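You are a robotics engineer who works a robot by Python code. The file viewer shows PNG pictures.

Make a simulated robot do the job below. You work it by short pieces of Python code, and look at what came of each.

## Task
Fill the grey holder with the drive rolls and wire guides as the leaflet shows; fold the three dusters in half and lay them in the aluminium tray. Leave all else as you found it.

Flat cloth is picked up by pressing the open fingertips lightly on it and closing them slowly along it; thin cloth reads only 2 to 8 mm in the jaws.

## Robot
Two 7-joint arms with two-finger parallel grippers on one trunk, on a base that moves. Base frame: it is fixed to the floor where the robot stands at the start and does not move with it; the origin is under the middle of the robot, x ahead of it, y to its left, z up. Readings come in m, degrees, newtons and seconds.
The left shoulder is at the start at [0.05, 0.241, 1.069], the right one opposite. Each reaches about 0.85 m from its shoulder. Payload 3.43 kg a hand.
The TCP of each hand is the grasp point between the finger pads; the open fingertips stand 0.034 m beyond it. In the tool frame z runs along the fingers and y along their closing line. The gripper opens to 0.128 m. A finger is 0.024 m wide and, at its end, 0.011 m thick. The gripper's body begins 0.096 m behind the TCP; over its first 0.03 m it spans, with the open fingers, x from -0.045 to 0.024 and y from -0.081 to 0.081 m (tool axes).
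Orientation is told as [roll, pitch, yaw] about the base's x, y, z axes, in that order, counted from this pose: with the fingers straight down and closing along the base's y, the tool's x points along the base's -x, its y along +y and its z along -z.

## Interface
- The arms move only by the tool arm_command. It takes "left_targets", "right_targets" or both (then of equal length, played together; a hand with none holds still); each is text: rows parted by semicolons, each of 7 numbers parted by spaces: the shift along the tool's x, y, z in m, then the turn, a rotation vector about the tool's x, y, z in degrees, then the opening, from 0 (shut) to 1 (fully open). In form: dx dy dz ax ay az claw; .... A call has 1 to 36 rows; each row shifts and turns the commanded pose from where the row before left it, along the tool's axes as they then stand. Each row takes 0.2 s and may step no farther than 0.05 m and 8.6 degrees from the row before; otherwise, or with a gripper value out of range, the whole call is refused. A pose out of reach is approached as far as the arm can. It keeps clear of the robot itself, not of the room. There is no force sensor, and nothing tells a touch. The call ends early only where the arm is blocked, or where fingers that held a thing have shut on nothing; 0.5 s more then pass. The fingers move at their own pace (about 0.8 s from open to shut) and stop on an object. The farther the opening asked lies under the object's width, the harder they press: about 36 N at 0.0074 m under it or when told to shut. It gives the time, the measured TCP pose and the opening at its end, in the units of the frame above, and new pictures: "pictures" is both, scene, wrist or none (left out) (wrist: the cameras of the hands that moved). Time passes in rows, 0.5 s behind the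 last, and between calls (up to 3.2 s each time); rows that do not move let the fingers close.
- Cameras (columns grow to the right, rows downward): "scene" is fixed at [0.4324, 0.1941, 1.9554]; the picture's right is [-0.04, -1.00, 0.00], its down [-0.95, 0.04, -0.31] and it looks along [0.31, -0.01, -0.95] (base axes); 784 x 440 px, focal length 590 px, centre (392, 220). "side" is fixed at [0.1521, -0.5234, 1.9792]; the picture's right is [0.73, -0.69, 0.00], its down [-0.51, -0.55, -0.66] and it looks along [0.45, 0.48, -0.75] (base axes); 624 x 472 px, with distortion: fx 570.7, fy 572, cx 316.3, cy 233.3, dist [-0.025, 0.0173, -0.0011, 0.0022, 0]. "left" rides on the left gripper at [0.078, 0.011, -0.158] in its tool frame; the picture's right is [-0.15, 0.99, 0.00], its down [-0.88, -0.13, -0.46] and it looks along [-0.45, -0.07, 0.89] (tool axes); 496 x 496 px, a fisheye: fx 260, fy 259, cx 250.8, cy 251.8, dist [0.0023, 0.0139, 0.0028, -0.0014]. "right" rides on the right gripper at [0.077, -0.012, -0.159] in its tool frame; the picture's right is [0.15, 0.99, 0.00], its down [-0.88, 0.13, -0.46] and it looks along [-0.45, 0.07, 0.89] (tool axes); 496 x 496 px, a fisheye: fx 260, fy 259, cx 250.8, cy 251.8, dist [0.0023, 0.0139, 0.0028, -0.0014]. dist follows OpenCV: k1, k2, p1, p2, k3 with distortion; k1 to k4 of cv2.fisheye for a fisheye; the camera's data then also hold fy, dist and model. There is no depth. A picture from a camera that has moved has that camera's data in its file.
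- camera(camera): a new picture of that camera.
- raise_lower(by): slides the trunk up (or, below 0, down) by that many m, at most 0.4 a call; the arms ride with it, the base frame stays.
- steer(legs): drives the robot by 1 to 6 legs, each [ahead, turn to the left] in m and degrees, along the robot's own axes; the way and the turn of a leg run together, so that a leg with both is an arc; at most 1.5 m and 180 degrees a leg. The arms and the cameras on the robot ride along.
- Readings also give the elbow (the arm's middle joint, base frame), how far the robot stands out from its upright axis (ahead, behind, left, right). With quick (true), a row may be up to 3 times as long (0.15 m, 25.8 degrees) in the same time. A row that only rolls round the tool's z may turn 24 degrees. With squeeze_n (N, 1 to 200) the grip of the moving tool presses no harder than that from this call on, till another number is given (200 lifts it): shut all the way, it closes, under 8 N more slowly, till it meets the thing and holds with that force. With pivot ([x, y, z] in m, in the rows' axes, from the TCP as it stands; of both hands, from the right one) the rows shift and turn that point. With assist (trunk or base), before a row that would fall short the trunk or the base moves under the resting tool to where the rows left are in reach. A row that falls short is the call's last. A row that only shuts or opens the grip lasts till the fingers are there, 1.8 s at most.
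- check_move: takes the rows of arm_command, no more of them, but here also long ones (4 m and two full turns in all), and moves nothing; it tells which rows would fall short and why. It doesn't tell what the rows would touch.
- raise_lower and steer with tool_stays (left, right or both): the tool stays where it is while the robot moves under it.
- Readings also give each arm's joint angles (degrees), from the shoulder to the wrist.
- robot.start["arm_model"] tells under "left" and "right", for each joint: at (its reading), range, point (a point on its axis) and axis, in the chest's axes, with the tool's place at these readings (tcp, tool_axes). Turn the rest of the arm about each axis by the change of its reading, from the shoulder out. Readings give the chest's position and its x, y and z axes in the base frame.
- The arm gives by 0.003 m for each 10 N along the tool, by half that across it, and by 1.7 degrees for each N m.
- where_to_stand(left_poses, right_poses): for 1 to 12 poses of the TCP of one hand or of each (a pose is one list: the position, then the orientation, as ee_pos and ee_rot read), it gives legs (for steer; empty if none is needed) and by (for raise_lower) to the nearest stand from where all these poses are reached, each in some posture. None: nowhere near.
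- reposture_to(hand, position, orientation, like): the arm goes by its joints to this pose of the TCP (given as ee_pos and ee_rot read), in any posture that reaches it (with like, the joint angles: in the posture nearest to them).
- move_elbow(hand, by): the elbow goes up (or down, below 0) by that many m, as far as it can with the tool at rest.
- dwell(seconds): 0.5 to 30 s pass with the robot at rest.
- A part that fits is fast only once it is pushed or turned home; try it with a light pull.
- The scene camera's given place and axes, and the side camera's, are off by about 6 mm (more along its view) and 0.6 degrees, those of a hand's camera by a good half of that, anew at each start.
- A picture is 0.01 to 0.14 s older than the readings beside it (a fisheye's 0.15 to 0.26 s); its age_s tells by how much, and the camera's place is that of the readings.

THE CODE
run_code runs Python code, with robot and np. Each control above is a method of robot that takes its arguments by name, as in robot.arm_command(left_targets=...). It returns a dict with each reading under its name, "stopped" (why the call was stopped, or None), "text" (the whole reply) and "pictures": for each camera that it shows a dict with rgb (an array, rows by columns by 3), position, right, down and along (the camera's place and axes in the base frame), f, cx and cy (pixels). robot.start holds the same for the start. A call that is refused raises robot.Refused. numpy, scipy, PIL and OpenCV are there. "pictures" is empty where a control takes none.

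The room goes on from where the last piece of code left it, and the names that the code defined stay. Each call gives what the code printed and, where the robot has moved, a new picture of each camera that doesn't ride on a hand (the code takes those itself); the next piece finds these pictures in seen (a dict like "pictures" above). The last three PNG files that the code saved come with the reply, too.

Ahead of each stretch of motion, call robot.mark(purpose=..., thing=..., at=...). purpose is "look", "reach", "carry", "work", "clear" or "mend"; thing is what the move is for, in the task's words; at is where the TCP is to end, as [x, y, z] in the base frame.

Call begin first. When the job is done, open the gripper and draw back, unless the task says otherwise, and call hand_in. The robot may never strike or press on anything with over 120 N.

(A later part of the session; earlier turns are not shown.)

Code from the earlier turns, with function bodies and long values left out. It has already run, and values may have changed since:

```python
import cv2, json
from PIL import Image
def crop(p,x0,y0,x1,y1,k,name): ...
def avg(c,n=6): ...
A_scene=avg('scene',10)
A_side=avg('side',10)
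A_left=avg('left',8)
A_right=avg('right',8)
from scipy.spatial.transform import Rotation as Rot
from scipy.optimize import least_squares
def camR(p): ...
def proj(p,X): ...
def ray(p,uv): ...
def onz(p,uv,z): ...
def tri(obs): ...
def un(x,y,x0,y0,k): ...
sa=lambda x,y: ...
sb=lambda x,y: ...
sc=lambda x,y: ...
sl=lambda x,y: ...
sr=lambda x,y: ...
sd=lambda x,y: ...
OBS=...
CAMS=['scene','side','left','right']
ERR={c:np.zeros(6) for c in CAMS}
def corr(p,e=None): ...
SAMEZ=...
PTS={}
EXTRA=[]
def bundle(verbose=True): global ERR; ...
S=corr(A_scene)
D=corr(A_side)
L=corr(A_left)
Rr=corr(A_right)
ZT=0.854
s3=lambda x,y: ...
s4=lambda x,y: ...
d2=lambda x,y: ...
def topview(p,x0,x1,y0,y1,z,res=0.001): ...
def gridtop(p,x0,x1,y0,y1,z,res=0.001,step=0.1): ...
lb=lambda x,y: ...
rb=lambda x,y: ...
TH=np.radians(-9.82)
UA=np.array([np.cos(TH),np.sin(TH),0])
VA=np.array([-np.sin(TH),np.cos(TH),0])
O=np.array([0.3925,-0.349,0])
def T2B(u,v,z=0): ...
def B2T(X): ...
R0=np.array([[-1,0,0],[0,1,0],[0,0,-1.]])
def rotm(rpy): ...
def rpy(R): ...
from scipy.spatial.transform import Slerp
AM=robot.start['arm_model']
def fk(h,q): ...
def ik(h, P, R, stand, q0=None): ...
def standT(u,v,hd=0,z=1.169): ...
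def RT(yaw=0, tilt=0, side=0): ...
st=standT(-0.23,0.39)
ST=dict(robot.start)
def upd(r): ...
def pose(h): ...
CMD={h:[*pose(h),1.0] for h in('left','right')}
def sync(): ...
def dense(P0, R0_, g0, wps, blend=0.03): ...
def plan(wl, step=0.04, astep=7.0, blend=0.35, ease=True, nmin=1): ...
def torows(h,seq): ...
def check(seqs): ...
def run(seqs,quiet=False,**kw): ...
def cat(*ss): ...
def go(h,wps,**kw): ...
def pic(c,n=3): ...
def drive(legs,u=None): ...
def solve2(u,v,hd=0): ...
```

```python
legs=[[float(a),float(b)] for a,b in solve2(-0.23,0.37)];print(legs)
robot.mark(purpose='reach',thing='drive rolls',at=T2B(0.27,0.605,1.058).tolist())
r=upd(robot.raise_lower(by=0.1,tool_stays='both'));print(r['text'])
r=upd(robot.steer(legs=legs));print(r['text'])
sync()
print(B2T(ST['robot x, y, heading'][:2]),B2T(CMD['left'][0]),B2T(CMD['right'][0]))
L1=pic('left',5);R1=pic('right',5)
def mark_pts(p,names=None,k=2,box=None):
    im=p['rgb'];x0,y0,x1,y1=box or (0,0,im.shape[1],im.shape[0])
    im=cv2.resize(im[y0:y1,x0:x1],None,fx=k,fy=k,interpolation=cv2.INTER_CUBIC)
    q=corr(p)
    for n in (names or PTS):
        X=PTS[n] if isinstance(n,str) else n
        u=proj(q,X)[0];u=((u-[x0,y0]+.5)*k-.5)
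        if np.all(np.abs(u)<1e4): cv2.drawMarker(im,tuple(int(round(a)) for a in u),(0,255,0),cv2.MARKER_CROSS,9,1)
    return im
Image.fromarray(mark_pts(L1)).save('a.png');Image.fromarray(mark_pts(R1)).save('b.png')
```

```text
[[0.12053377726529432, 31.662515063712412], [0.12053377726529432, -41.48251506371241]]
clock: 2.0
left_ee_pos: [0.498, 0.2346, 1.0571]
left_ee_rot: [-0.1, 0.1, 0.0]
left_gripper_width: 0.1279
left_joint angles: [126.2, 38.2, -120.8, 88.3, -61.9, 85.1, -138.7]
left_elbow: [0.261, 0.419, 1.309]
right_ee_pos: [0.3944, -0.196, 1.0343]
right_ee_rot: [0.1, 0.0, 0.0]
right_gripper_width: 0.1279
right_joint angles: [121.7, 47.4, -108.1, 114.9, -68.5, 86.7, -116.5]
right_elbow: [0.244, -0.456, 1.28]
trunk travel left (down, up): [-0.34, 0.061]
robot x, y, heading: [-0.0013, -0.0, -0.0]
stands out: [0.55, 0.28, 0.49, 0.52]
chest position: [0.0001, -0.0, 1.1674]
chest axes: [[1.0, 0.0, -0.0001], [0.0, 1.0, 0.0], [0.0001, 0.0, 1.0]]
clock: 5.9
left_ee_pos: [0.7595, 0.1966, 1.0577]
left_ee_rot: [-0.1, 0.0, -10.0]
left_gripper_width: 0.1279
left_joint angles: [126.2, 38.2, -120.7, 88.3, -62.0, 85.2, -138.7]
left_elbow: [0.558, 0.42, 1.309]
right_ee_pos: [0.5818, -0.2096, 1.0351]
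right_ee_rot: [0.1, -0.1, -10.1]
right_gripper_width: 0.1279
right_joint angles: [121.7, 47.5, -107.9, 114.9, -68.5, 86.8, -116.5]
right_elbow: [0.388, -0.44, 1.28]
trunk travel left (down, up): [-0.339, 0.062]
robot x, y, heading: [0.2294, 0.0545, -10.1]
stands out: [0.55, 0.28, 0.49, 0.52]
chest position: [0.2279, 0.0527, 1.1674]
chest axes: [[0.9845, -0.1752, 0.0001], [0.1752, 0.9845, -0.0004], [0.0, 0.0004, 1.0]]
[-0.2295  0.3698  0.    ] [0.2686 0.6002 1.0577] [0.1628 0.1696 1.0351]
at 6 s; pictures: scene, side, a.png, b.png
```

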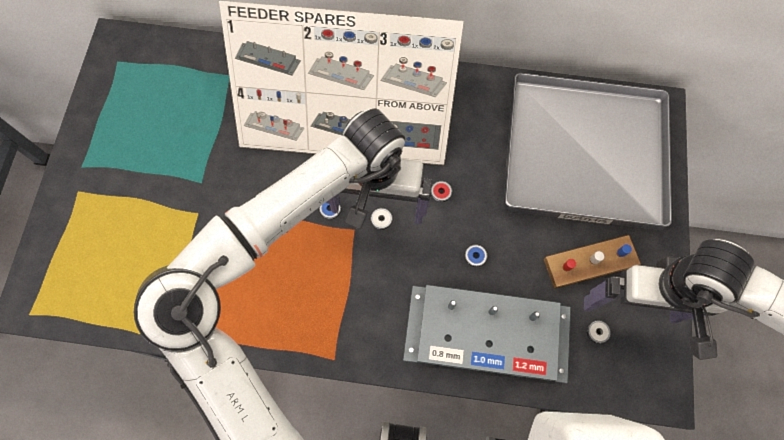

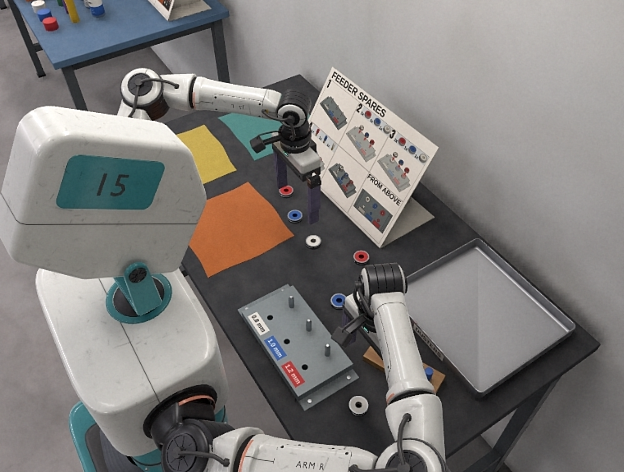

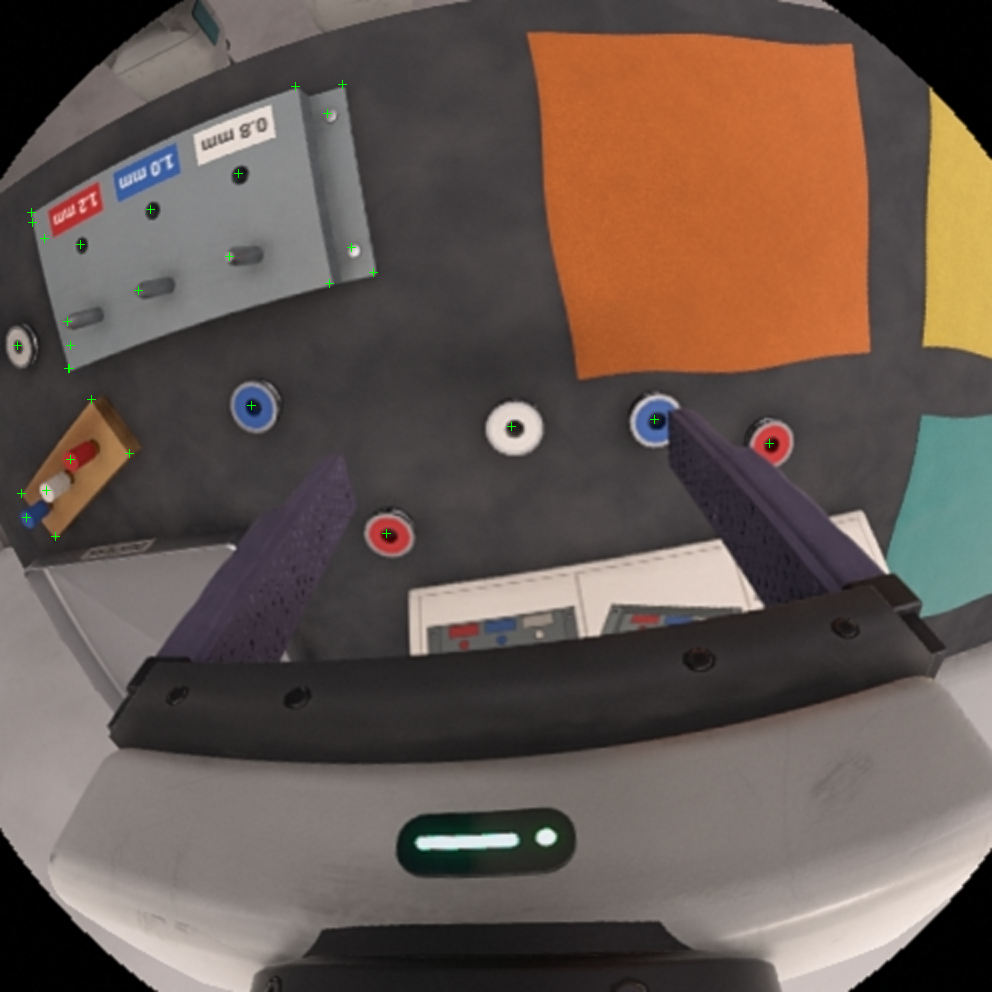

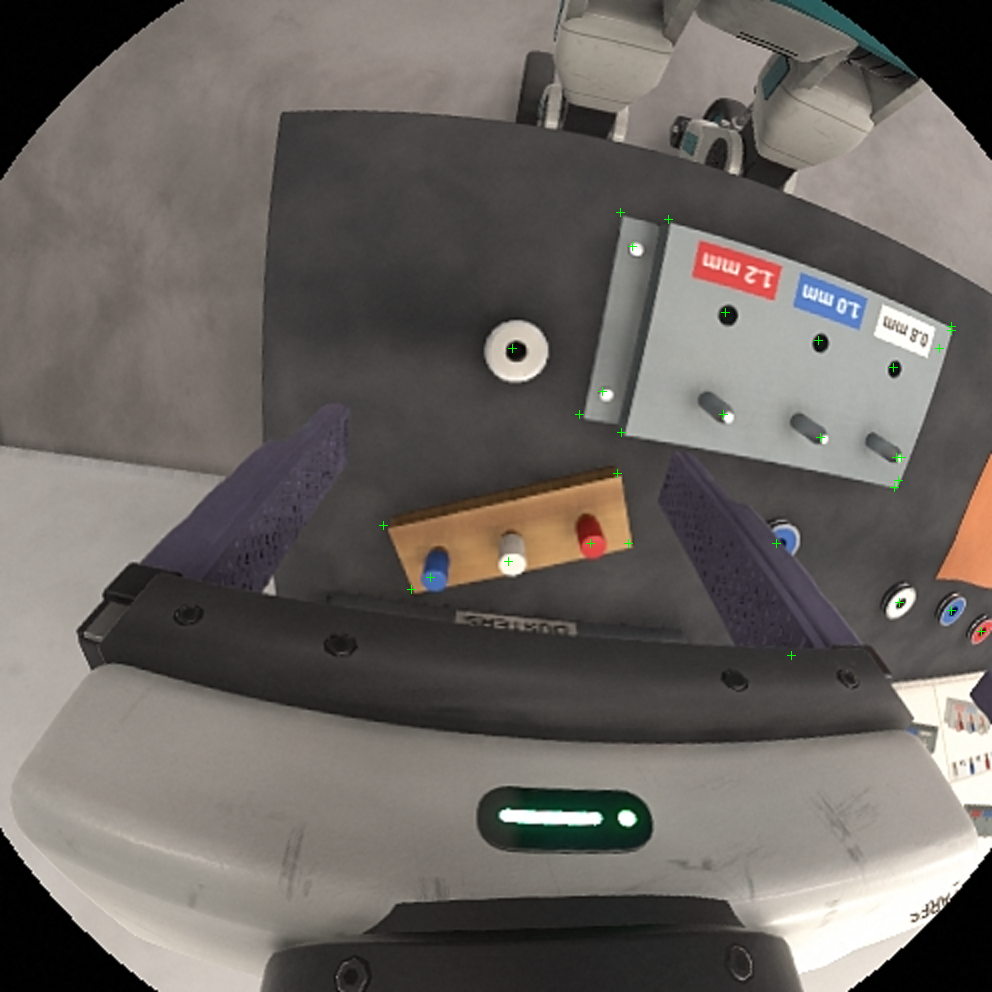

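```python
from scipy.ndimage import map_coordinates, gaussian_filter1d
def circ(p,C,r,pol,w=0.0025,chan=None,angs=None,normal=None,fixr=False,iters=3,dbg=False):
    # pol=+1: brighter outside ; -1: darker outside
    q=corr(p);im=p['rgb'].astype(float)
    g=im.max(2) if chan is None else im@np.array(chan,float)
    C=np.array(C,float).copy()
    a=np.radians(np.arange(0,360,7.5) if angs is None else angs)
    dirs=np.stack([np.cos(a),np.sin(a),0*a],1)
    for it in range(iters):
        rr=np.linspace(max(r-w,0.0003),r+w,61)
        X=C+dirs[:,None,:]*rr[None,:,None]
        uv=proj(q,X.reshape(-1,3))
        v=map_coordinates(g,[uv[:,1],uv[:,0]],order=3,mode='nearest').reshape(len(a),-1)
        d=gaussian_filter1d(v,2,axis=1,order=1)*pol
        j=d.argmax(1);st_=d.max(1)
        ok=(j>1)&(j<59)&(st_>0.35*np.percentile(st_,80))
        if ok.sum()<6: return None
        E=(C+dirs*rr[j][:,None])[ok,:2]
        f=lambda x:(np.hypot(E[:,0]-x[0],E[:,1]-x[1])-(r if fixr else x[2]))*1000
        s=least_squares(f,[C[0],C[1],r],loss='cauchy',f_scale=0.2,x_scale=.001)
        C[:2]=s.x[:2]
        if not fixr:r=s.x[2]
        if it==0:w=w*0.7
    return dict(C=C,r=r,rms=float(np.median(np.abs(s.fun))),n=int((np.abs(s.fun)<.4).sum()),uv=proj(q,C)[0])
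ROLLS=['blueA','whiteA','redA','blueB','whiteB','redB']
def addc(p,n,r,pol,sg=0.25,show=True,**kw):
    global OBS
    c=circ(p,PTS[n],r,pol,**kw)
    if c is None: print(n,'fail');return
    if show:print(p['cam'],n,((c['C']-PTS[n])*1000).round(1),'r',round(c['r']*1000,2),'rms',round(c['rms'],2),c['n'])
    OBS=[o for o in OBS if not(o[0]==n and o[1] is p)]+[(n,p,c['uv'],sg)]
for n in ['holeW','holeB','holeR']:
    addc(L1,n,.0065,1,w=.004);addc(R1,n,.0065,1,w=.004)
for n in ['blueA','whiteB','redA']: addc(L1,n,.006,1,w=.004)
addc(R1,'whiteA',.006,1,w=.004)
for n in ['blueA','whiteB','redA','redB','blueB']: print(n,circ(L1,PTS[n],.02,-1,w=.004))
print(circ(R1,PTS['whiteA'],.02,-1,w=.004))
Image.fromarray(mark_pts(R1,k=6,box=(230,130,470,310))).save('a.png')
Image.fromarray(mark_pts(L1,k=6,box=(0,30,200,280))).save('b.png')
```

```text
left holeW [1.8 0.7 0. ] r 6.43 rms 0.09 47
right holeW [1.6 1.8 0. ] r 6.54 rms 0.14 45
left holeB [2.  1.2 0. ] r 6.53 rms 0.09 48
right holeB [1.8 2.4 0. ] r 6.54 rms 0.09 47
left holeR [1.9 0.7 0. ] r 6.51 rms 0.09 48
right holeR [2.  2.4 0. ] r 6.64 rms 0.1 48
left blueA [2.2 1.2 0. ] r 6.56 rms 0.09 47
left whiteB [2.2 1.6 0. ] r 6.57 rms 0.11 48
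left redA [2.6 1.3 0. ] r 6.6 rms 0.21 43
right whiteA [2.5 2.2 0. ] r 6.75 rms 0.1 43
blueA {'C': array([0.7175, 0.0129, 0.8663]), 'r': np.float64(0.01981925397273016), 'rms': 0.1707930379594054, 'n': 41, 'uv': array([126.233 , 203.4916])}
whiteB {'C': array([0.7996, 0.1915, 0.8662]), 'r': np.float64(0.0202160872546315), 'rms': 0.18168092446529083, 'n': 43, 'uv': array([256.8419, 214.0929])}
redA {'C': array([0.852 , 0.0699, 0.8662]), 'r': np.float64(0.019917299577290958), 'rms': 0.18015414156434367, 'n': 42, 'uv': array([193.9594, 267.4423])}
redB {'C': array([0.871 , 0.3805, 0.8662]), 'r': np.float64(0.020037394262625543), 'rms': 0.1992413631878888, 'n': 30, 'uv': array([385.4078, 222.2052])}
blueB {'C': array([0.8248, 0.2918, 0.8662]), 'r': np.float64(0.02013956795607848), 'rms': 0.18759886514406118, 'n': 34, 'uv': array([328.0511, 210.0752])}
{'C': array([ 0.5632, -0.1994,  0.8662]), 'r': np.float64(0.02009362641432027), 'rms': 0.14011855535548018, 'n': 46, 'uv': array([257.7509, 175.2073])}
at 6 s; pictures: a.png, b.png
```

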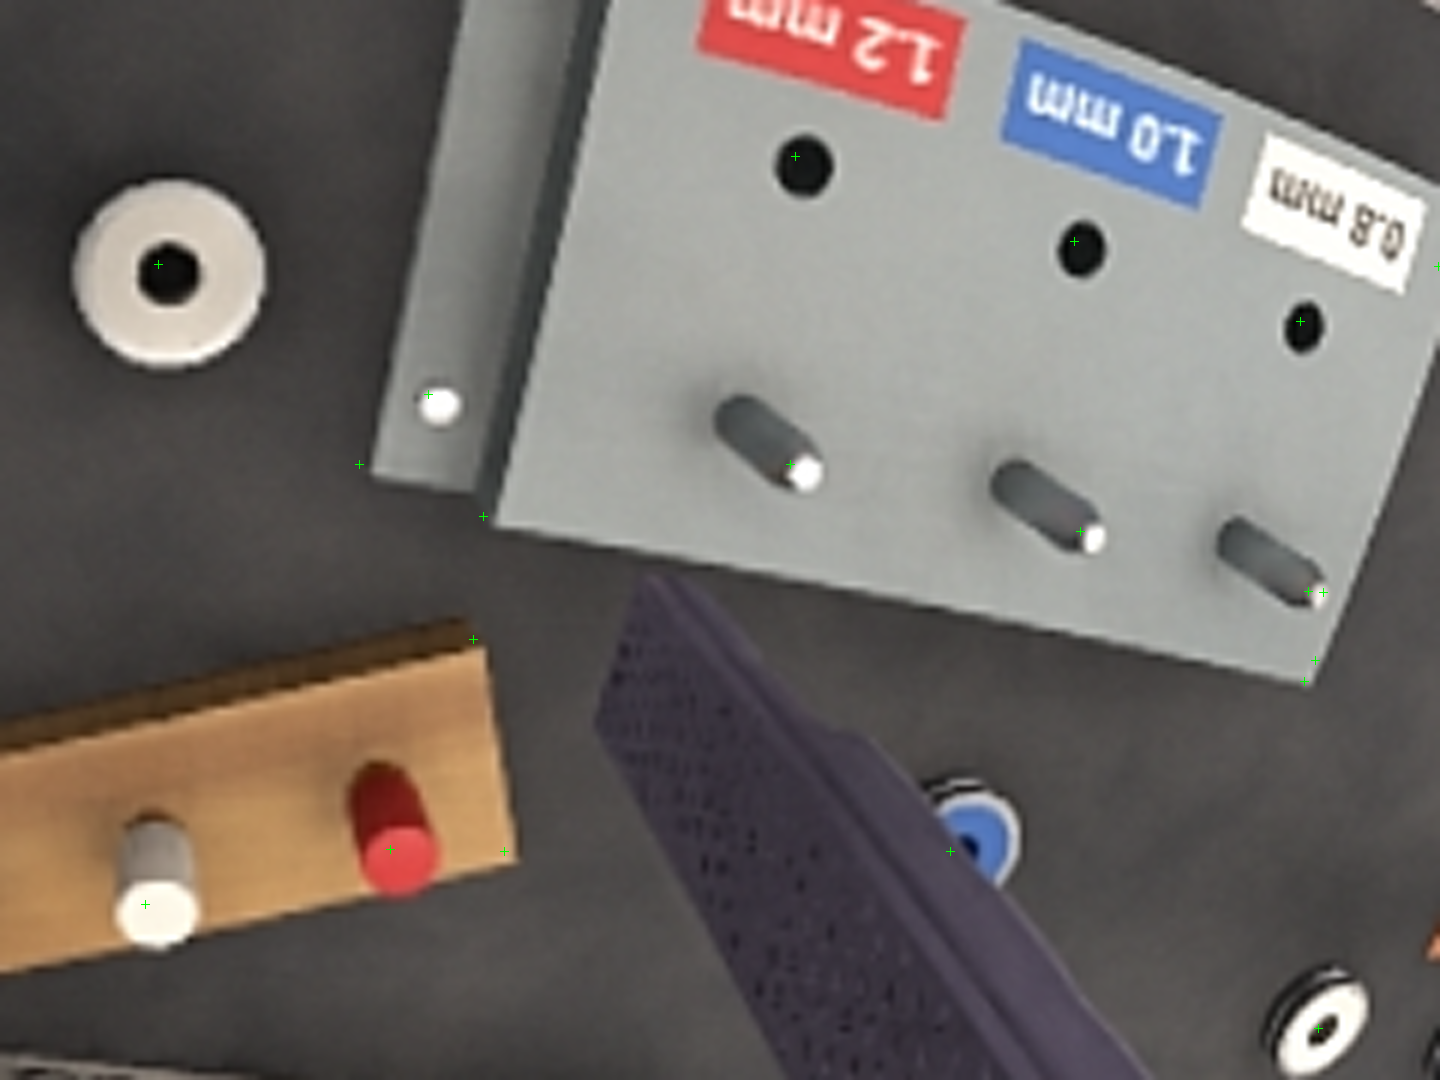

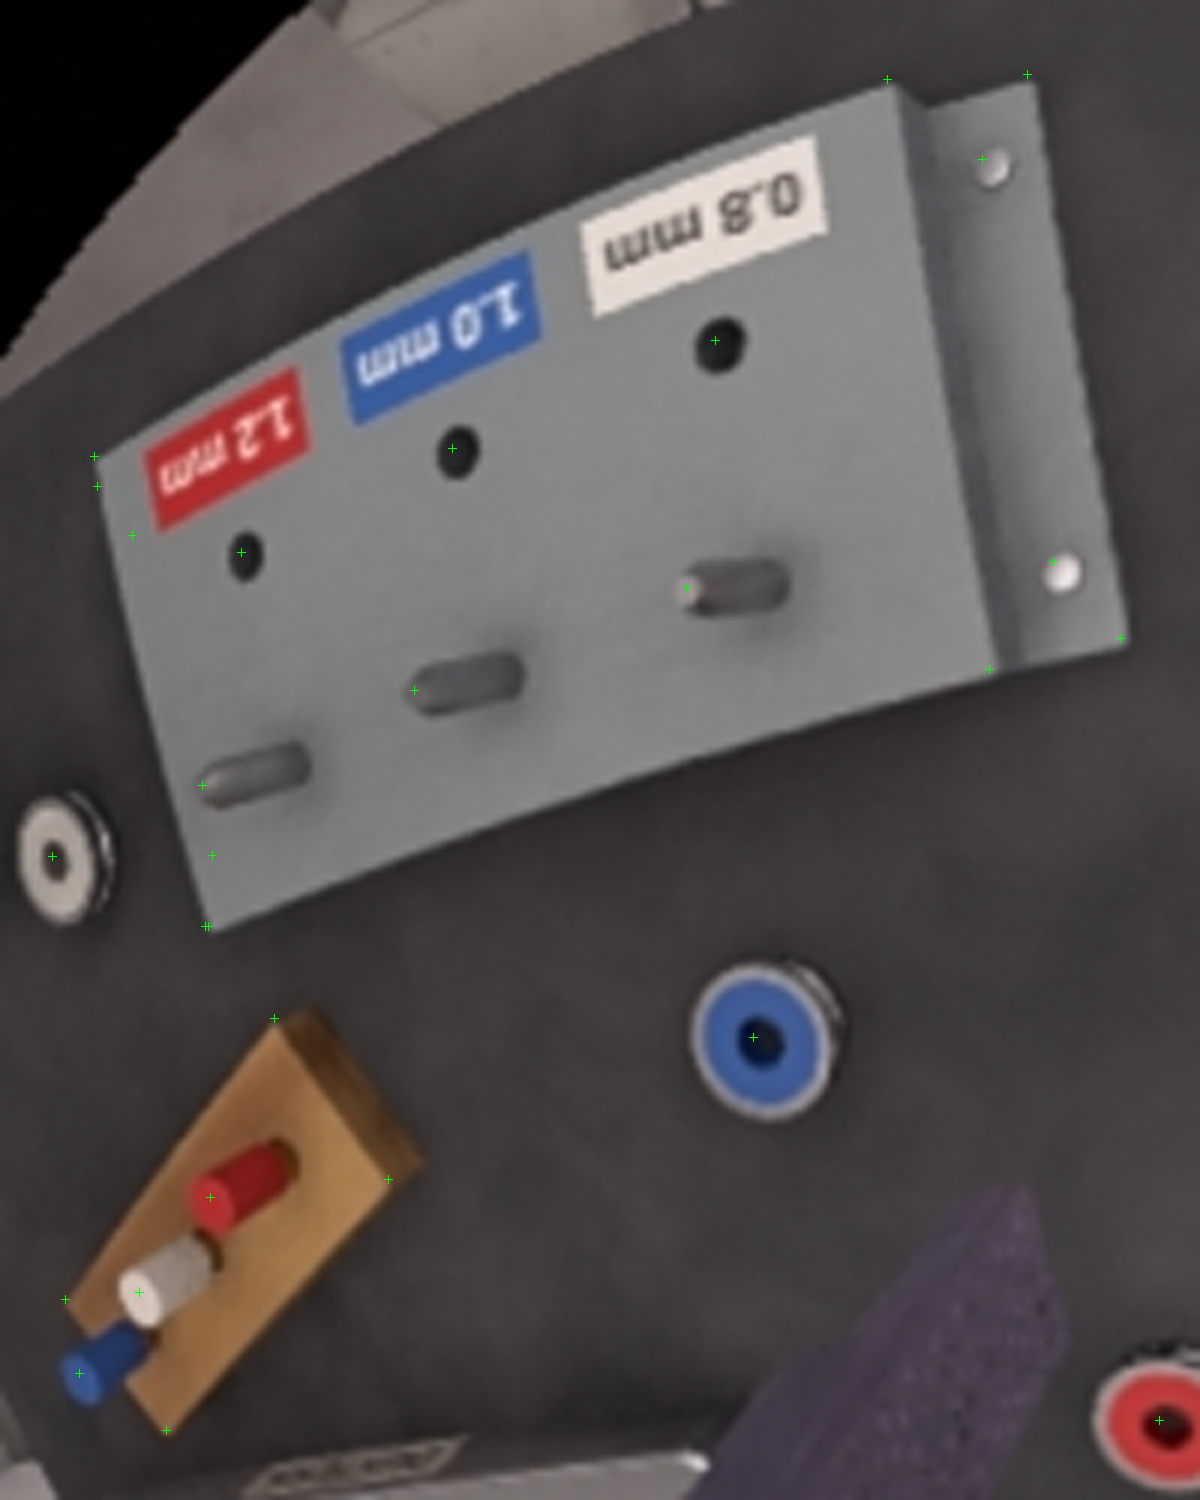

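```python
ra=lambda x,y:un(x,y,230,130,6); la=lambda x,y:un(x,y,0,30,6)
for k,uv,sg in [('pegR',(805,471),.3),('pegB',(1094,538),.3),('pegW',(1319,595),.4),('gW',(157,912),.3),('gR',(401,860),.3),('hc2',(495,526),.5),('hc1',(1311,686),.5),('hf2',(372,474),.5),('wb4',(484,649),.6),('wb1',(517,859),.6),('whiteB',(1325,1028),.4)]:
    OBS.append((k,R1,ra(*uv),sg))
for k,uv,sg in [('pegW',(688,588),.4),('gW',(141,1297),.4),('gR',(213,1203),.4),('gB',(82,1379),.4),('hc1',(996,675),.5),('hf1',(1129,645),.5),('hf4',(1034,81),.5),('hc4',(894,85),.5),('hc2',(213,934),.5),('whiteA',(56,861),.4)]:
    OBS.append((k,L1,la(*uv),sg))
addc(L1,'redB',.02,-1,w=.004);addc(L1,'blueB',.02,-1,w=.004)
OBS=[o for o in OBS if not(o[0]=='pegR' and o[1] is A_left)]
A_left['stand']=A_right['stand']=0;L1['stand']=R1['stand']=1;STAND=1
def shifted(q,d,c):
    R=Rot.from_rotvec(d[3:]).as_matrix();q=dict(q)
    q['position']=c+R@(q['position']-c)+d[:3]
    for k in('right','down','along'):q[k]=R@q[k]
    return q
def bundle(verbose=True,show=None):
    global ERR
    names=sorted({o[0] for o in OBS})
    for n in names:
        if n not in PTS:
            ob=[(corr(o[1]),o[2]) for o in OBS if o[0]==n];PTS[n]=tri(ob)[0]
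    idx={n:i for i,n in enumerate(names)}
    pics={}
    for o in OBS: pics.setdefault(id(o[1]),[o[1],[]])[1].append(o)
    pics=list(pics.values())
    hp=[i for i,(p,_) in enumerate(pics) if p['cam'] in CMD]
    sts=sorted({pics[i][0].get('stand',STAND) for i in hp}-{STAND})
    n0=24;n1=n0+6*len(hp);n2=n1+6*len(sts)
    pre=[(np.array([idx[o[0]] for o in os_]),np.array([o[2] for o in os_]),np.array([o[3] for o in os_])[:,None]) for p,os_ in pics]
    def cam(x,i):
        p=pics[i][0];c=CAMS.index(p['cam']);q=corr(p,x[6*c:6*c+6])
        if i in hp:
            j=hp.index(i);q=shifted(q,x[n0+6*j:n0+6*j+6],q['position'])
            s_=p.get('stand',STAND)
            if s_ in sts:
                j=sts.index(s_);q=shifted(q,x[n1+6*j:n1+6*j+6],np.array([0.1,0,1.]))
        return q
    def res(x):
        X=x[n2:].reshape(-1,3); r=[]
        for i in range(len(pics)):
            ii,uv,sg=pre[i];r.append(((proj(cam(x,i),X[ii])-uv)/sg).ravel())
        for i,c in enumerate(CAMS):
            s=(0.004,0.004,0.007,)+(np.radians(.4),)*3 if c in('scene','side') else (0.0022,0.0022,0.003)+(np.radians(.25),)*3
            r.append(x[6*i:6*i+6]/np.array(s))
        r.append((x[n0:n1].reshape(-1,6)/np.array([.0004]*3+[np.radians(.05)]*3)).ravel())
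        r.append((x[n1:n2].reshape(-1,6)/np.array([.002,.002,.0003,1e-4,1e-4,np.radians(.1)])).ravel())
        for g in SAMEZ:
            z=X[[idx[n] for n in g if n in idx],2]; r.append((z-z.mean())/0.0003)
        E={c:x[6*i:6*i+6] for i,c in enumerate(CAMS)}
        for f in EXTRA: r.append(np.atleast_1d(f(E,{n:X[i] for n,i in idx.items()})))
        return np.concatenate(r)
    x0=np.concatenate([ERR[c] for c in CAMS]+[np.zeros(n2-n0)]+[PTS[n] for n in names])
    s=least_squares(res,x0,x_scale=0.001,loss='soft_l1',f_scale=2,max_nfev=15)
    ERR={c:s.x[6*i:6*i+6] for i,c in enumerate(CAMS)}
    C=np.linalg.inv(s.jac.T@s.jac);sd_=np.sqrt(np.diag(C))
    for n in names: PTS[n]=s.x[n2:].reshape(-1,3)[idx[n]]
    if verbose:
        print('cost',s.cost,len(s.fun),'stands',s.x[n1:n2]*1000)
        for i,c in enumerate(CAMS): print(c,ERR[c][:3]*1000,np.degrees(ERR[c][3:]),(sd_[6*i:6*i+3]*1000).round(1))
        print('pic shifts',(s.x[n0:n1].reshape(-1,6)[:,:3]*1000).round(1).tolist())
        for n in (show or names): print(n,PTS[n],B2T(PTS[n])[:2],(sd_[n2:].reshape(-1,3)[idx[n]]*1000).round(1),[round(float(np.linalg.norm(proj(cam(s.x,i),PTS[n])[0]-o[2])),1) for i,(p,os_) in enumerate(pics) for o in os_ if o[0]==n])
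import time;t0=time.time();bundle();print(time.time()-t0)
# finger tips in the hand cameras
def toolpts(p,pts): P,R=p['tool'];return [P+R@np.array(x) for x in pts]
ims=[]
for p in (L1,R1):
    tp=toolpts(p,[(x,y*0.064,z) for y in(-1,1) for x,z in[(0,.034),(.012,0),(-.012,0),(.012,.034),(-.012,.034)]])
    ims.append(mark_pts(p,tp,k=6,box=(140,185,380,285)))
Image.fromarray(np.vstack(ims)).save('a.png')
```

```text
left redB [2.3 1.8 0. ] r 20.04 rms 0.2 30
left blueB [2.1 1.6 0. ] r 20.14 rms 0.19 34
cost 14.831616326352222 303 stands [ 1.6076  1.4473  0.0692 -0.0006 -0.0042  0.5392]
scene [ 1.6754  0.0266 -2.4626] [ 0.3298  0.2918 -0.0925] [3.  3.2 3.6]
side [-1.9363 -1.0372 -2.5554] [ 0.1289 -0.3563 -0.0743] [3.2 2.9 4.4]
left [ 0.1077 -0.2588  0.0179] [ 0.1367  0.0786 -0.0578] [1.8 1.7 2.1]
right [-0.4407  0.6048  1.6578] [ 0.02   -0.0012  0.121 ] [1.7 1.7 2.1]
pic shifts [[0.0, -0.1, 0.1], [0.0, 0.2, 0.0], [-0.0, 0.2, -0.1], [-0.0, -0.2, -0.1]]
blueA [0.7176 0.0137 0.8654] [0.2585 0.4128] [2.  1.7 2.8] [0.1, 0.1, 0.1, 0.0]
blueB [0.825  0.2927 0.8654] [0.3167 0.706 ] [2.4 2.3 2.8] [0.0, 0.1, 0.0]
gB [ 0.7081 -0.2601  0.9061] [0.2959 0.1414] [2.  2.  2.7] [0.1, 0.2, 0.2, 0.1]
gR [ 0.6843 -0.1531  0.906 ] [0.2541 0.2428] [1.9 1.7 2.7] [0.1, 0.1, 0.5, 0.1, 0.2]
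gW [ 0.6963 -0.2069  0.906 ] [0.2752 0.1919] [2.  1.8 2.7] [0.1, 0.1, 0.2, 0.1, 0.1]
hc1 [0.6608 0.1134 0.8793] [0.1855 0.5014] [1.9 1.8 2.7] [0.1, 0.2, 0.2, 0.2, 0.2]
hc2 [ 0.6171 -0.1314  0.8793] [0.1842 0.2527] [1.9 1.8 2.7] [0.3, 0.4, 0.3, 0.4, 0.2]
hc3 [ 0.4799 -0.1066  0.8793] [0.0448 0.2538] [1.9 1.8 2.7] [0.1, 0.1]
hc4 [0.5237 0.1382 0.8792] [0.0462 0.5024] [1.9 1.8 2.7] [0.3, 0.2, 0.2]
hf1 [0.6649 0.138  0.8572] [0.1854 0.5263] [2.  1.8 2.8] [0.1, 0.1, 0.1, 0.1]
hf2 [ 0.6119 -0.1554  0.8572] [0.1831 0.2281] [2.  1.8 2.8] [0.4, 0.2, 0.2]
hf3 [ 0.4753 -0.1309  0.8572] [0.0444 0.229 ] [1.9 1.8 2.8] [0.1, 0.1, 0.1]
hf4 [0.5282 0.1631 0.8571] [0.0464 0.5277] [1.9 1.9 2.8] [0.4, 0.4, 0.2, 0.2]
holeB [0.5487 0.007  0.8793] [0.0932 0.3774] [1.8 1.6 2.7] [0.1, 0.1, 0.1, 0.1]
holeR [ 0.5355 -0.0665  0.8793] [0.0927 0.3027] [1.8 1.6 2.7] [0.2, 0.1, 0.1, 0.0, 0.1]
holeW [0.5617 0.0807 0.8793] [0.0935 0.4523] [1.8 1.7 2.7] [0.1, 0.2, 0.1, 0.2]
pegB [ 0.6057 -0.0031  0.916 ] [0.1511 0.3772] [1.8 1.6 2.6] [0.1, 0.2, 0.2]
pegR [ 0.5925 -0.0766  0.916 ] [0.1506 0.3025] [1.8 1.6 2.6] [0.2, 0.2, 0.2]
pegW [0.6188 0.0706 0.916 ] [0.1514 0.452 ] [1.8 1.7 2.6] [0.3, 0.1, 0.3, 0.2]
redA [0.8524 0.0711 0.8654] [0.3815 0.4924] [2.3 1.9 2.8] [0.0, 0.1, 0.0]
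redB [0.8711 0.3816 0.8654] [0.347  0.8015] [2.6 2.6 2.8] [0.0, 0.0, 0.0]
scr1 [0.642  0.1305 0.8603] [0.1641 0.515 ] [2.2 1.9 3.4] [0.4, 0.4, 0.1]
scr2 [0.5447 0.1479 0.8611] [0.0653 0.5155] [2.  1.9 3.5] [0.1, 0.4, 0.1]
scr3 [ 0.5952 -0.1405  0.8573] [0.1642 0.24  ] [2.1 1.8 3.3] [0.1, 0.1, 0.1]
scr4 [ 0.4972 -0.1232  0.8577] [0.0647 0.2403] [2.1 1.8 3.5] [0.0, 0.0]
wb1 [ 0.7069 -0.1175  0.8722] [0.2703 0.2817] [2.1 1.8 3. ] [0.6, 0.9, 0.1]
wb2 [ 0.7437 -0.2828  0.8722] [0.3348 0.1252] [2.4 2.2 3. ] [0.3, 0.3]
wb3 [ 0.6857 -0.2962  0.8722] [0.2799 0.102 ] [2.2 2.2 3. ] [0.2, 0.3, 0.1]
wb4 [ 0.6494 -0.1302  0.8722] [0.2158 0.2594] [2.  1.8 3. ] [0.3, 0.2, 0.1]
whiteA [ 0.5635 -0.2005  0.8653] [0.1432 0.1755] [1.8 1.8 2.8] [0.1, 0.2, 0.1, 0.1, 0.1, 0.1]
whiteB [0.7998 0.1924 0.8654] [0.309  0.6029] [2.2 2.  2.8] [0.1, 0.1, 0.0, 0.3]
0.8040509223937988
at 6 s; pictures: a.png
```

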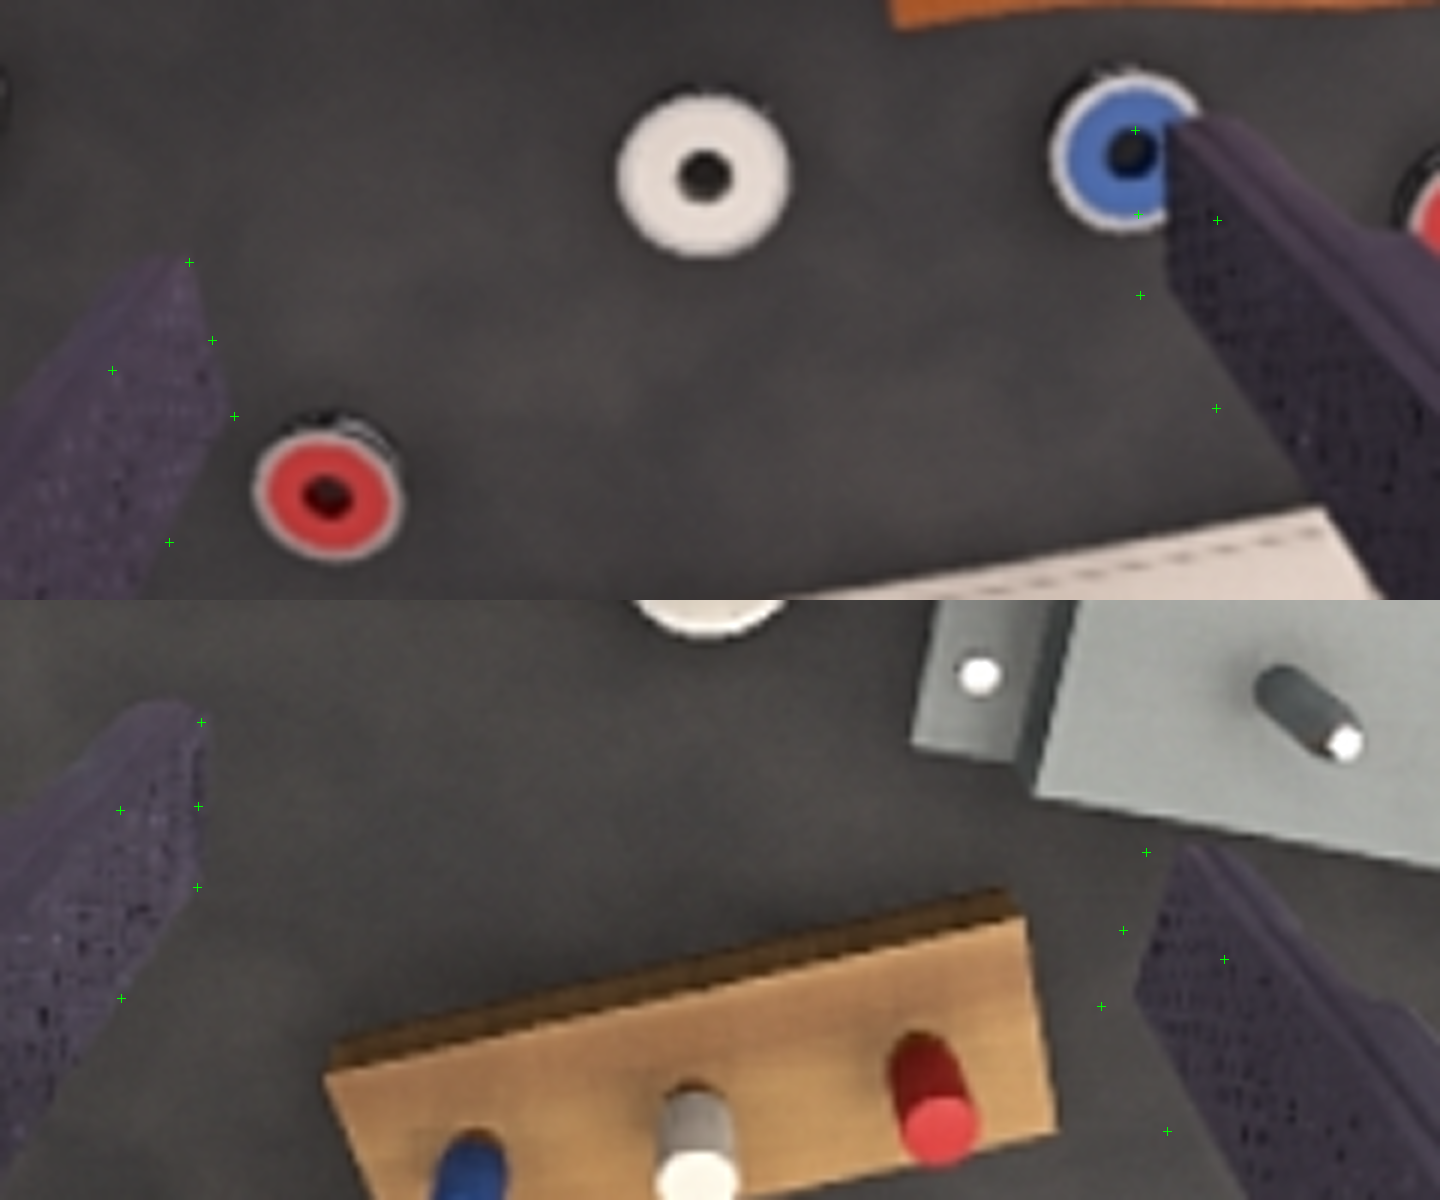

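```python
fa=lambda x,y:un(x,y,140,185,6)
FT={'left':(L1,[fa(185,258),fa(228,405),fa(1165,122),fa(1168,288)]),'right':(R1,[fa(210,112),fa(197,278),fa(1180,246),fa(1135,398)])}
def fingercon(E,X):
    r=[]
    for h,(p,uv) in FT.items():
        tp=toolpts(p,[(.012,-.066,.034),(-.012,-.066,.034),(.012,.066,.034),(-.012,.066,.034)])
        r.append(((proj(corr(p,E[h]),tp)-np.array(uv))/1.0).ravel())
    return np.concatenate(r)
EXTRA=[fingercon]
bundle(show=ROLLS+['pegW','pegB','pegR','holeB','hf1'])
print(fingercon(ERR,None))
G=lambda w:w/0.128
RL=RT(12);RR=RT(-12)
up=lambda P,dz:np.array(P)+[0,0,dz]
# TCP 0.034 above tips; hover with tips 25 mm over the roll top
sq=plan({'left':[(up(PTS['redB'],.11),RL,G(.062)),(up(PTS['redB'],.055),RL,G(.062))],'right':[(up(PTS['whiteA'],.11),RR,G(.062)),(up(PTS['whiteA'],.055),RR,G(.062))]})
print(len(sq['left']),check(sq))
```

```text
cost 17.592190171037377 319 stands [ 0.9627  1.2555  0.0448 -0.     -0.0026  0.3738]
scene [ 2.1138 -0.1865 -2.4002] [ 0.3641  0.3767 -0.1454] [3.  3.2 2. ]
side [-0.6874 -0.7575 -4.5296] [ 0.0998 -0.3152 -0.1443] [3.  2.8 2.6]
left [-1.3843  0.5104  1.09  ] [ 0.0766  0.0555 -0.1117] [0.6 0.6 1. ]
right [-3.0517  1.5676  2.234 ] [ 0.021  -0.0226  0.0769] [0.7 0.7 1. ]
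pic shifts [[0.1, -0.2, 0.1], [-0.0, 0.2, 0.0], [0.0, 0.1, -0.0], [-0.0, -0.2, -0.1]]
blueA [0.7187 0.0113 0.8648] [0.26   0.4107] [0.8 0.6 1.3] [0.1, 0.1, 0.2, 0.0]
whiteA [ 0.5646 -0.2033  0.8647] [0.1447 0.1729] [0.8 0.7 1.3] [0.1, 0.2, 0.1, 0.1, 0.1, 0.1]
redA [0.8537 0.0689 0.8648] [0.3831 0.4904] [1.  0.7 1.3] [0.0, 0.1, 0.0]
blueB [0.8259 0.2906 0.8648] [0.318  0.7041] [1.  0.9 1.3] [0.0, 0.1, 0.0]
whiteB [0.8008 0.1902 0.8648] [0.3104 0.601 ] [0.9 0.7 1.3] [0.1, 0.1, 0.0, 0.3]
redB [0.872  0.3795 0.8648] [0.3482 0.7996] [1.2 1.1 1.3] [0.0, 0.0, 0.0]
pegW [0.6198 0.0683 0.9153] [0.1528 0.4499] [0.7 0.6 1.1] [0.3, 0.1, 0.3, 0.2]
pegB [ 0.6067 -0.0055  0.9154] [0.1525 0.375 ] [0.7 0.6 1.2] [0.1, 0.1, 0.2]
pegR [ 0.5936 -0.0791  0.9153] [0.1521 0.3002] [0.7 0.6 1.2] [0.2, 0.2, 0.2]
holeB [0.5496 0.0046 0.8786] [0.0945 0.3752] [0.7 0.6 1.2] [0.1, 0.1, 0.1, 0.1]
hf1 [0.6659 0.1357 0.8564] [0.1868 0.5242] [0.9 0.8 1.4] [0.1, 0.1, 0.0, 0.1]
[-0.0396 -0.4538  0.2611  0.864  -0.2306 -0.2525 -0.1145 -0.2743 -0.7553 -0.1269  0.5269 -0.1108 -0.2214  0.219  -0.2682  0.5468]
9 every row is in reach
at 6 s; pictures: scene, side
```

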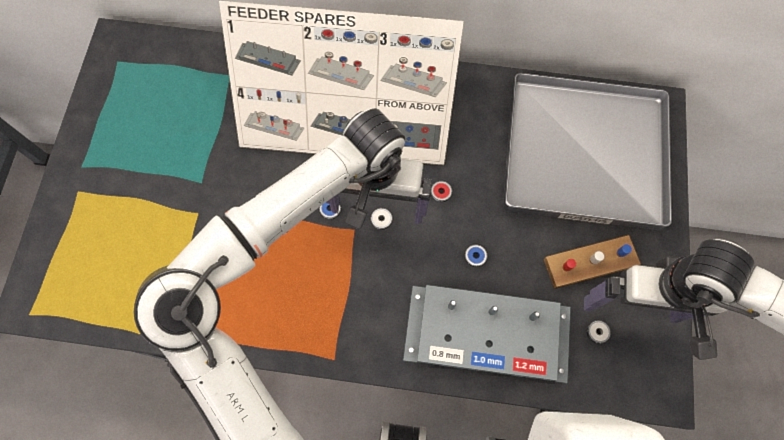

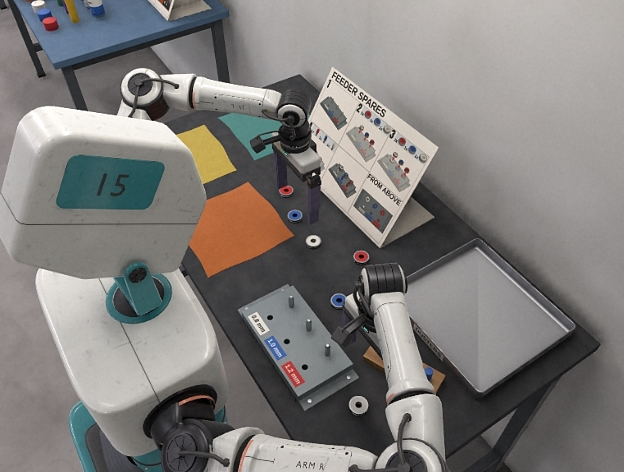

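```python
robot.mark(purpose='reach',thing='white drive roll (right hand) and red drive roll (left hand)',at=up(PTS['whiteA'],.024).tolist())
run(sq)
L2=pic('left',4);R2=pic('right',4);L2['stand']=R2['stand']=1
addc(L2,'redB',.0065,1,w=.003);addc(R2,'whiteA',.0065,1,w=.003)
Image.fromarray(mark_pts(L2)).save('a.png');Image.fromarray(mark_pts(R2)).save('b.png')
print(ST['left_joint angles'],ST['right_joint angles'],ST['chest position'])
```

```text
left t 8.2 pos [0.8722 0.379  0.9201] err mm [ 0.2 -0.5  0.3] rot err [-0.2  -0.01 -0.28] w 0.062
right t 8.2 pos [ 0.5649 -0.2036  0.9193] err mm [ 0.3 -0.3 -0.4] rot err [-0.04 -0.09  0.12] w 0.062
left redB [ 1.5 -0.8  0. ] r 6.74 rms 0.07 48
right whiteA [ 0.  -0.7  0. ] r 6.88 rms 0.08 46
[102.9, 44.1, -120.8, 54.1, -69.2, 78.3, -162.6] [110.9, 47.5, -116.8, 122.2, -83.7, 73.4, -97.9] [0.2281, 0.0523, 1.1678]
at 8 s; pictures: scene, side, a.png, b.png
```

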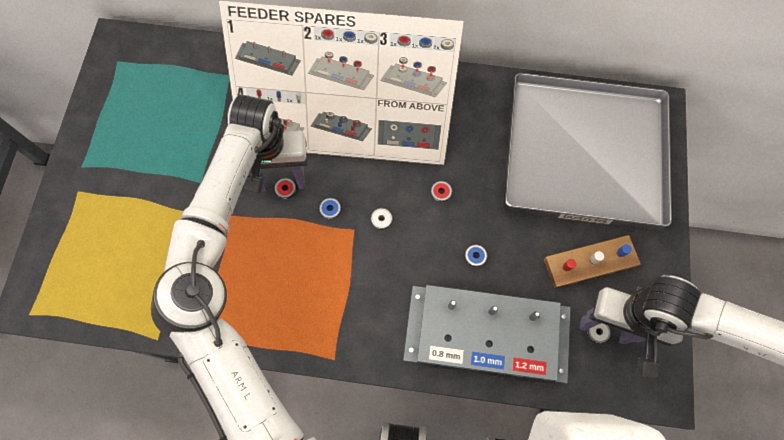

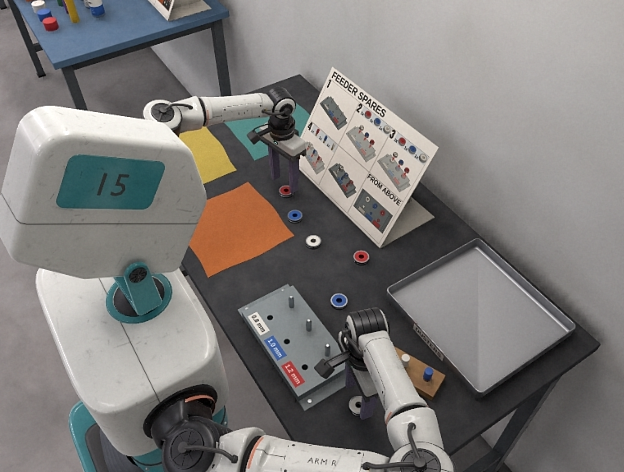

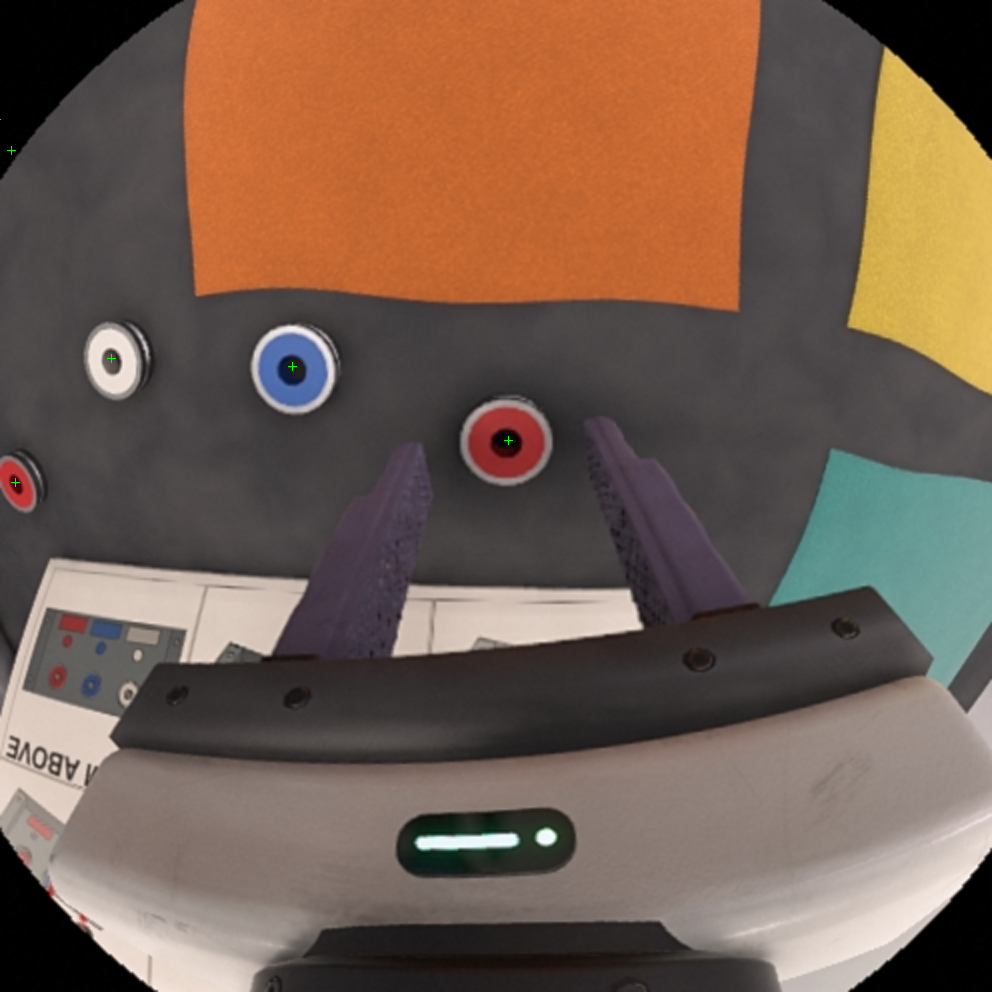

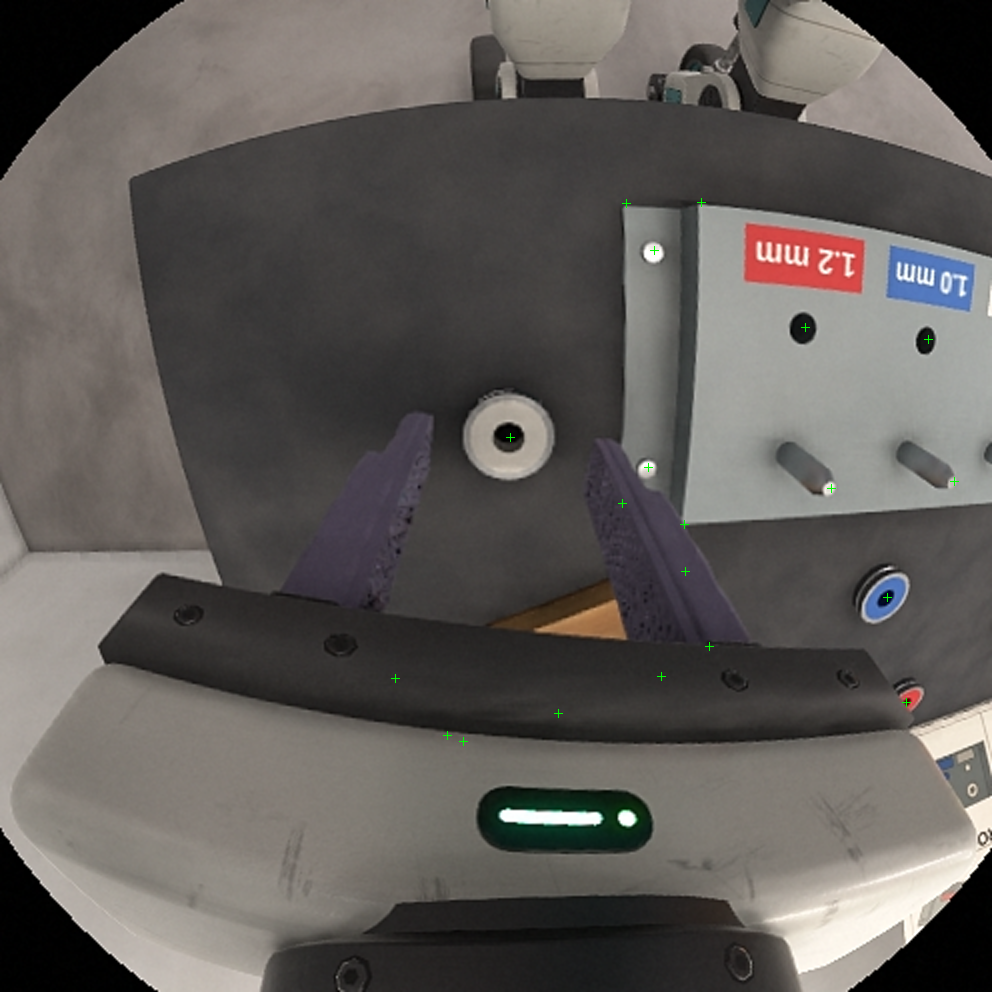

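```python
addc(L2,'blueB',.0065,1,w=.003);addc(L2,'whiteB',.0065,1,w=.003)
addc(R2,'holeR',.0065,1,w=.003);addc(R2,'holeB',.0065,1,w=.003);addc(R2,'blueA',.0065,1,w=.003);addc(R2,'pegR',.0035,-1,w=.002)
bundle(show=ROLLS+['pegW','pegB','pegR','holeB','hf1'])
def ring(C,r,n=24): return [np.array(C)+[r*np.cos(a),r*np.sin(a),0] for a in np.linspace(0,2*np.pi,n,endpoint=False)]
def zoom(p,X,half=20,k=12,pts=()):
    u=proj(corr(p),X)[0].round().astype(int)
    pad=dict(p);b=(max(u[0]-half,0),max(u[1]-half,0));b=b+(b[0]+2*half,b[1]+2*half)
    im=mark_pts(p,list(pts) or [np.array(X)],k=k,box=b)
    out=np.zeros((2*half*k,2*half*k,3),np.uint8);out[:im.shape[0],:im.shape[1]]=im
    return out
def bright(im,g=0.6): return (255*(im/255.)**g).astype(np.uint8)
Image.fromarray(bright(np.hstack([zoom(L2,PTS['whiteB'],28,10,ring(up(PTS['whiteB'],-.012),.02)),zoom(R2,PTS['blueA'],28,10,ring(up(PTS['blueA'],-.012),.02)),zoom(R2,up(PTS['pegR'],-.018),28,10,ring(up(PTS['pegR'],-.0367),.006,12)+ring(up(PTS['pegR'],-.005),.006,12))]))).save('a.png')
```

```text
left blueB [ 1.6 -0.7  0. ] r 6.86 rms 0.07 48
left whiteB [ 1.4 -0.6  0. ] r 6.79 rms 0.07 48
right holeR [ 0.5 -1.4  0. ] r 6.75 rms 0.07 48
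right holeB [ 0.5 -1.6  0. ] r 6.76 rms 0.08 48
right blueA [ 0.6 -1.3  0. ] r 6.8 rms 0.14 42
right pegR [-0.  -1.4  0. ] r 2.92 rms 0.09 48
cost 21.50388100855413 347 stands [ 1.015   1.353  -0.017   0.001   0.0009  0.1237]
scene [ 1.3537 -0.0562 -2.857 ] [ 0.4125  0.438  -0.0554] [2.8 3.2 1.6]
side [-1.6685 -0.6222 -5.5469] [ 0.1021 -0.2334 -0.0888] [3.  2.8 2.3]
left [-1.1413  0.1244  1.356 ] [-0.0398  0.01   -0.0426] [0.5 0.6 1. ]
right [-2.734   1.6073  1.8427] [ 0.0409 -0.1247  0.0867] [0.7 0.6 1. ]
pic shifts [[0.1, -0.1, 0.0], [-0.1, 0.2, -0.0], [0.3, -0.1, 0.0], [0.1, -0.4, -0.2], [-0.3, 0.1, -0.0], [-0.2, 0.3, 0.2]]
blueA [0.7195 0.0107 0.8644] [0.2608 0.4102] [0.6 0.5 1. ] [0.1, 0.1, 0.2, 0.1, 0.1]
whiteA [ 0.5646 -0.2038  0.8642] [0.1448 0.1724] [0.6 0.6 1.1] [0.1, 0.2, 0.1, 0.1, 0.1, 0.2, 0.1]
redA [0.8546 0.0681 0.8643] [0.3842 0.4898] [0.7 0.6 1.1] [0.0, 0.1, 0.1]
blueB [0.8272 0.2901 0.8643] [0.3194 0.7039] [0.7 0.5 1.1] [0.1, 0.1, 0.1, 0.1]
whiteB [0.8019 0.1897 0.8642] [0.3115 0.6007] [0.6 0.5 1.1] [0.1, 0.1, 0.0, 0.4, 0.0]
redB [0.8734 0.379  0.8643] [0.3497 0.7993] [0.8 0.6 1.1] [0.1, 0.0, 0.1, 0.1]
pegW [0.6203 0.068  0.9148] [0.1534 0.4497] [0.6 0.5 1. ] [0.3, 0.2, 0.3, 0.2]
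pegB [ 0.6072 -0.0058  0.9148] [0.153  0.3748] [0.6 0.6 1. ] [0.1, 0.2, 0.2]
pegR [ 0.5939 -0.0795  0.9148] [0.1524 0.2999] [0.6 0.5 1. ] [0.2, 0.2, 0.2, 0.0]
holeB [0.5501 0.0043 0.8779] [0.095 0.375] [0.6 0.5 1. ] [0.1, 0.1, 0.1, 0.0, 0.1]
hf1 [0.6668 0.1353 0.8557] [0.1876 0.524 ] [0.8 0.7 1.3] [0.1, 0.1, 0.1, 0.0]
at 8 s; pictures: a.png
```

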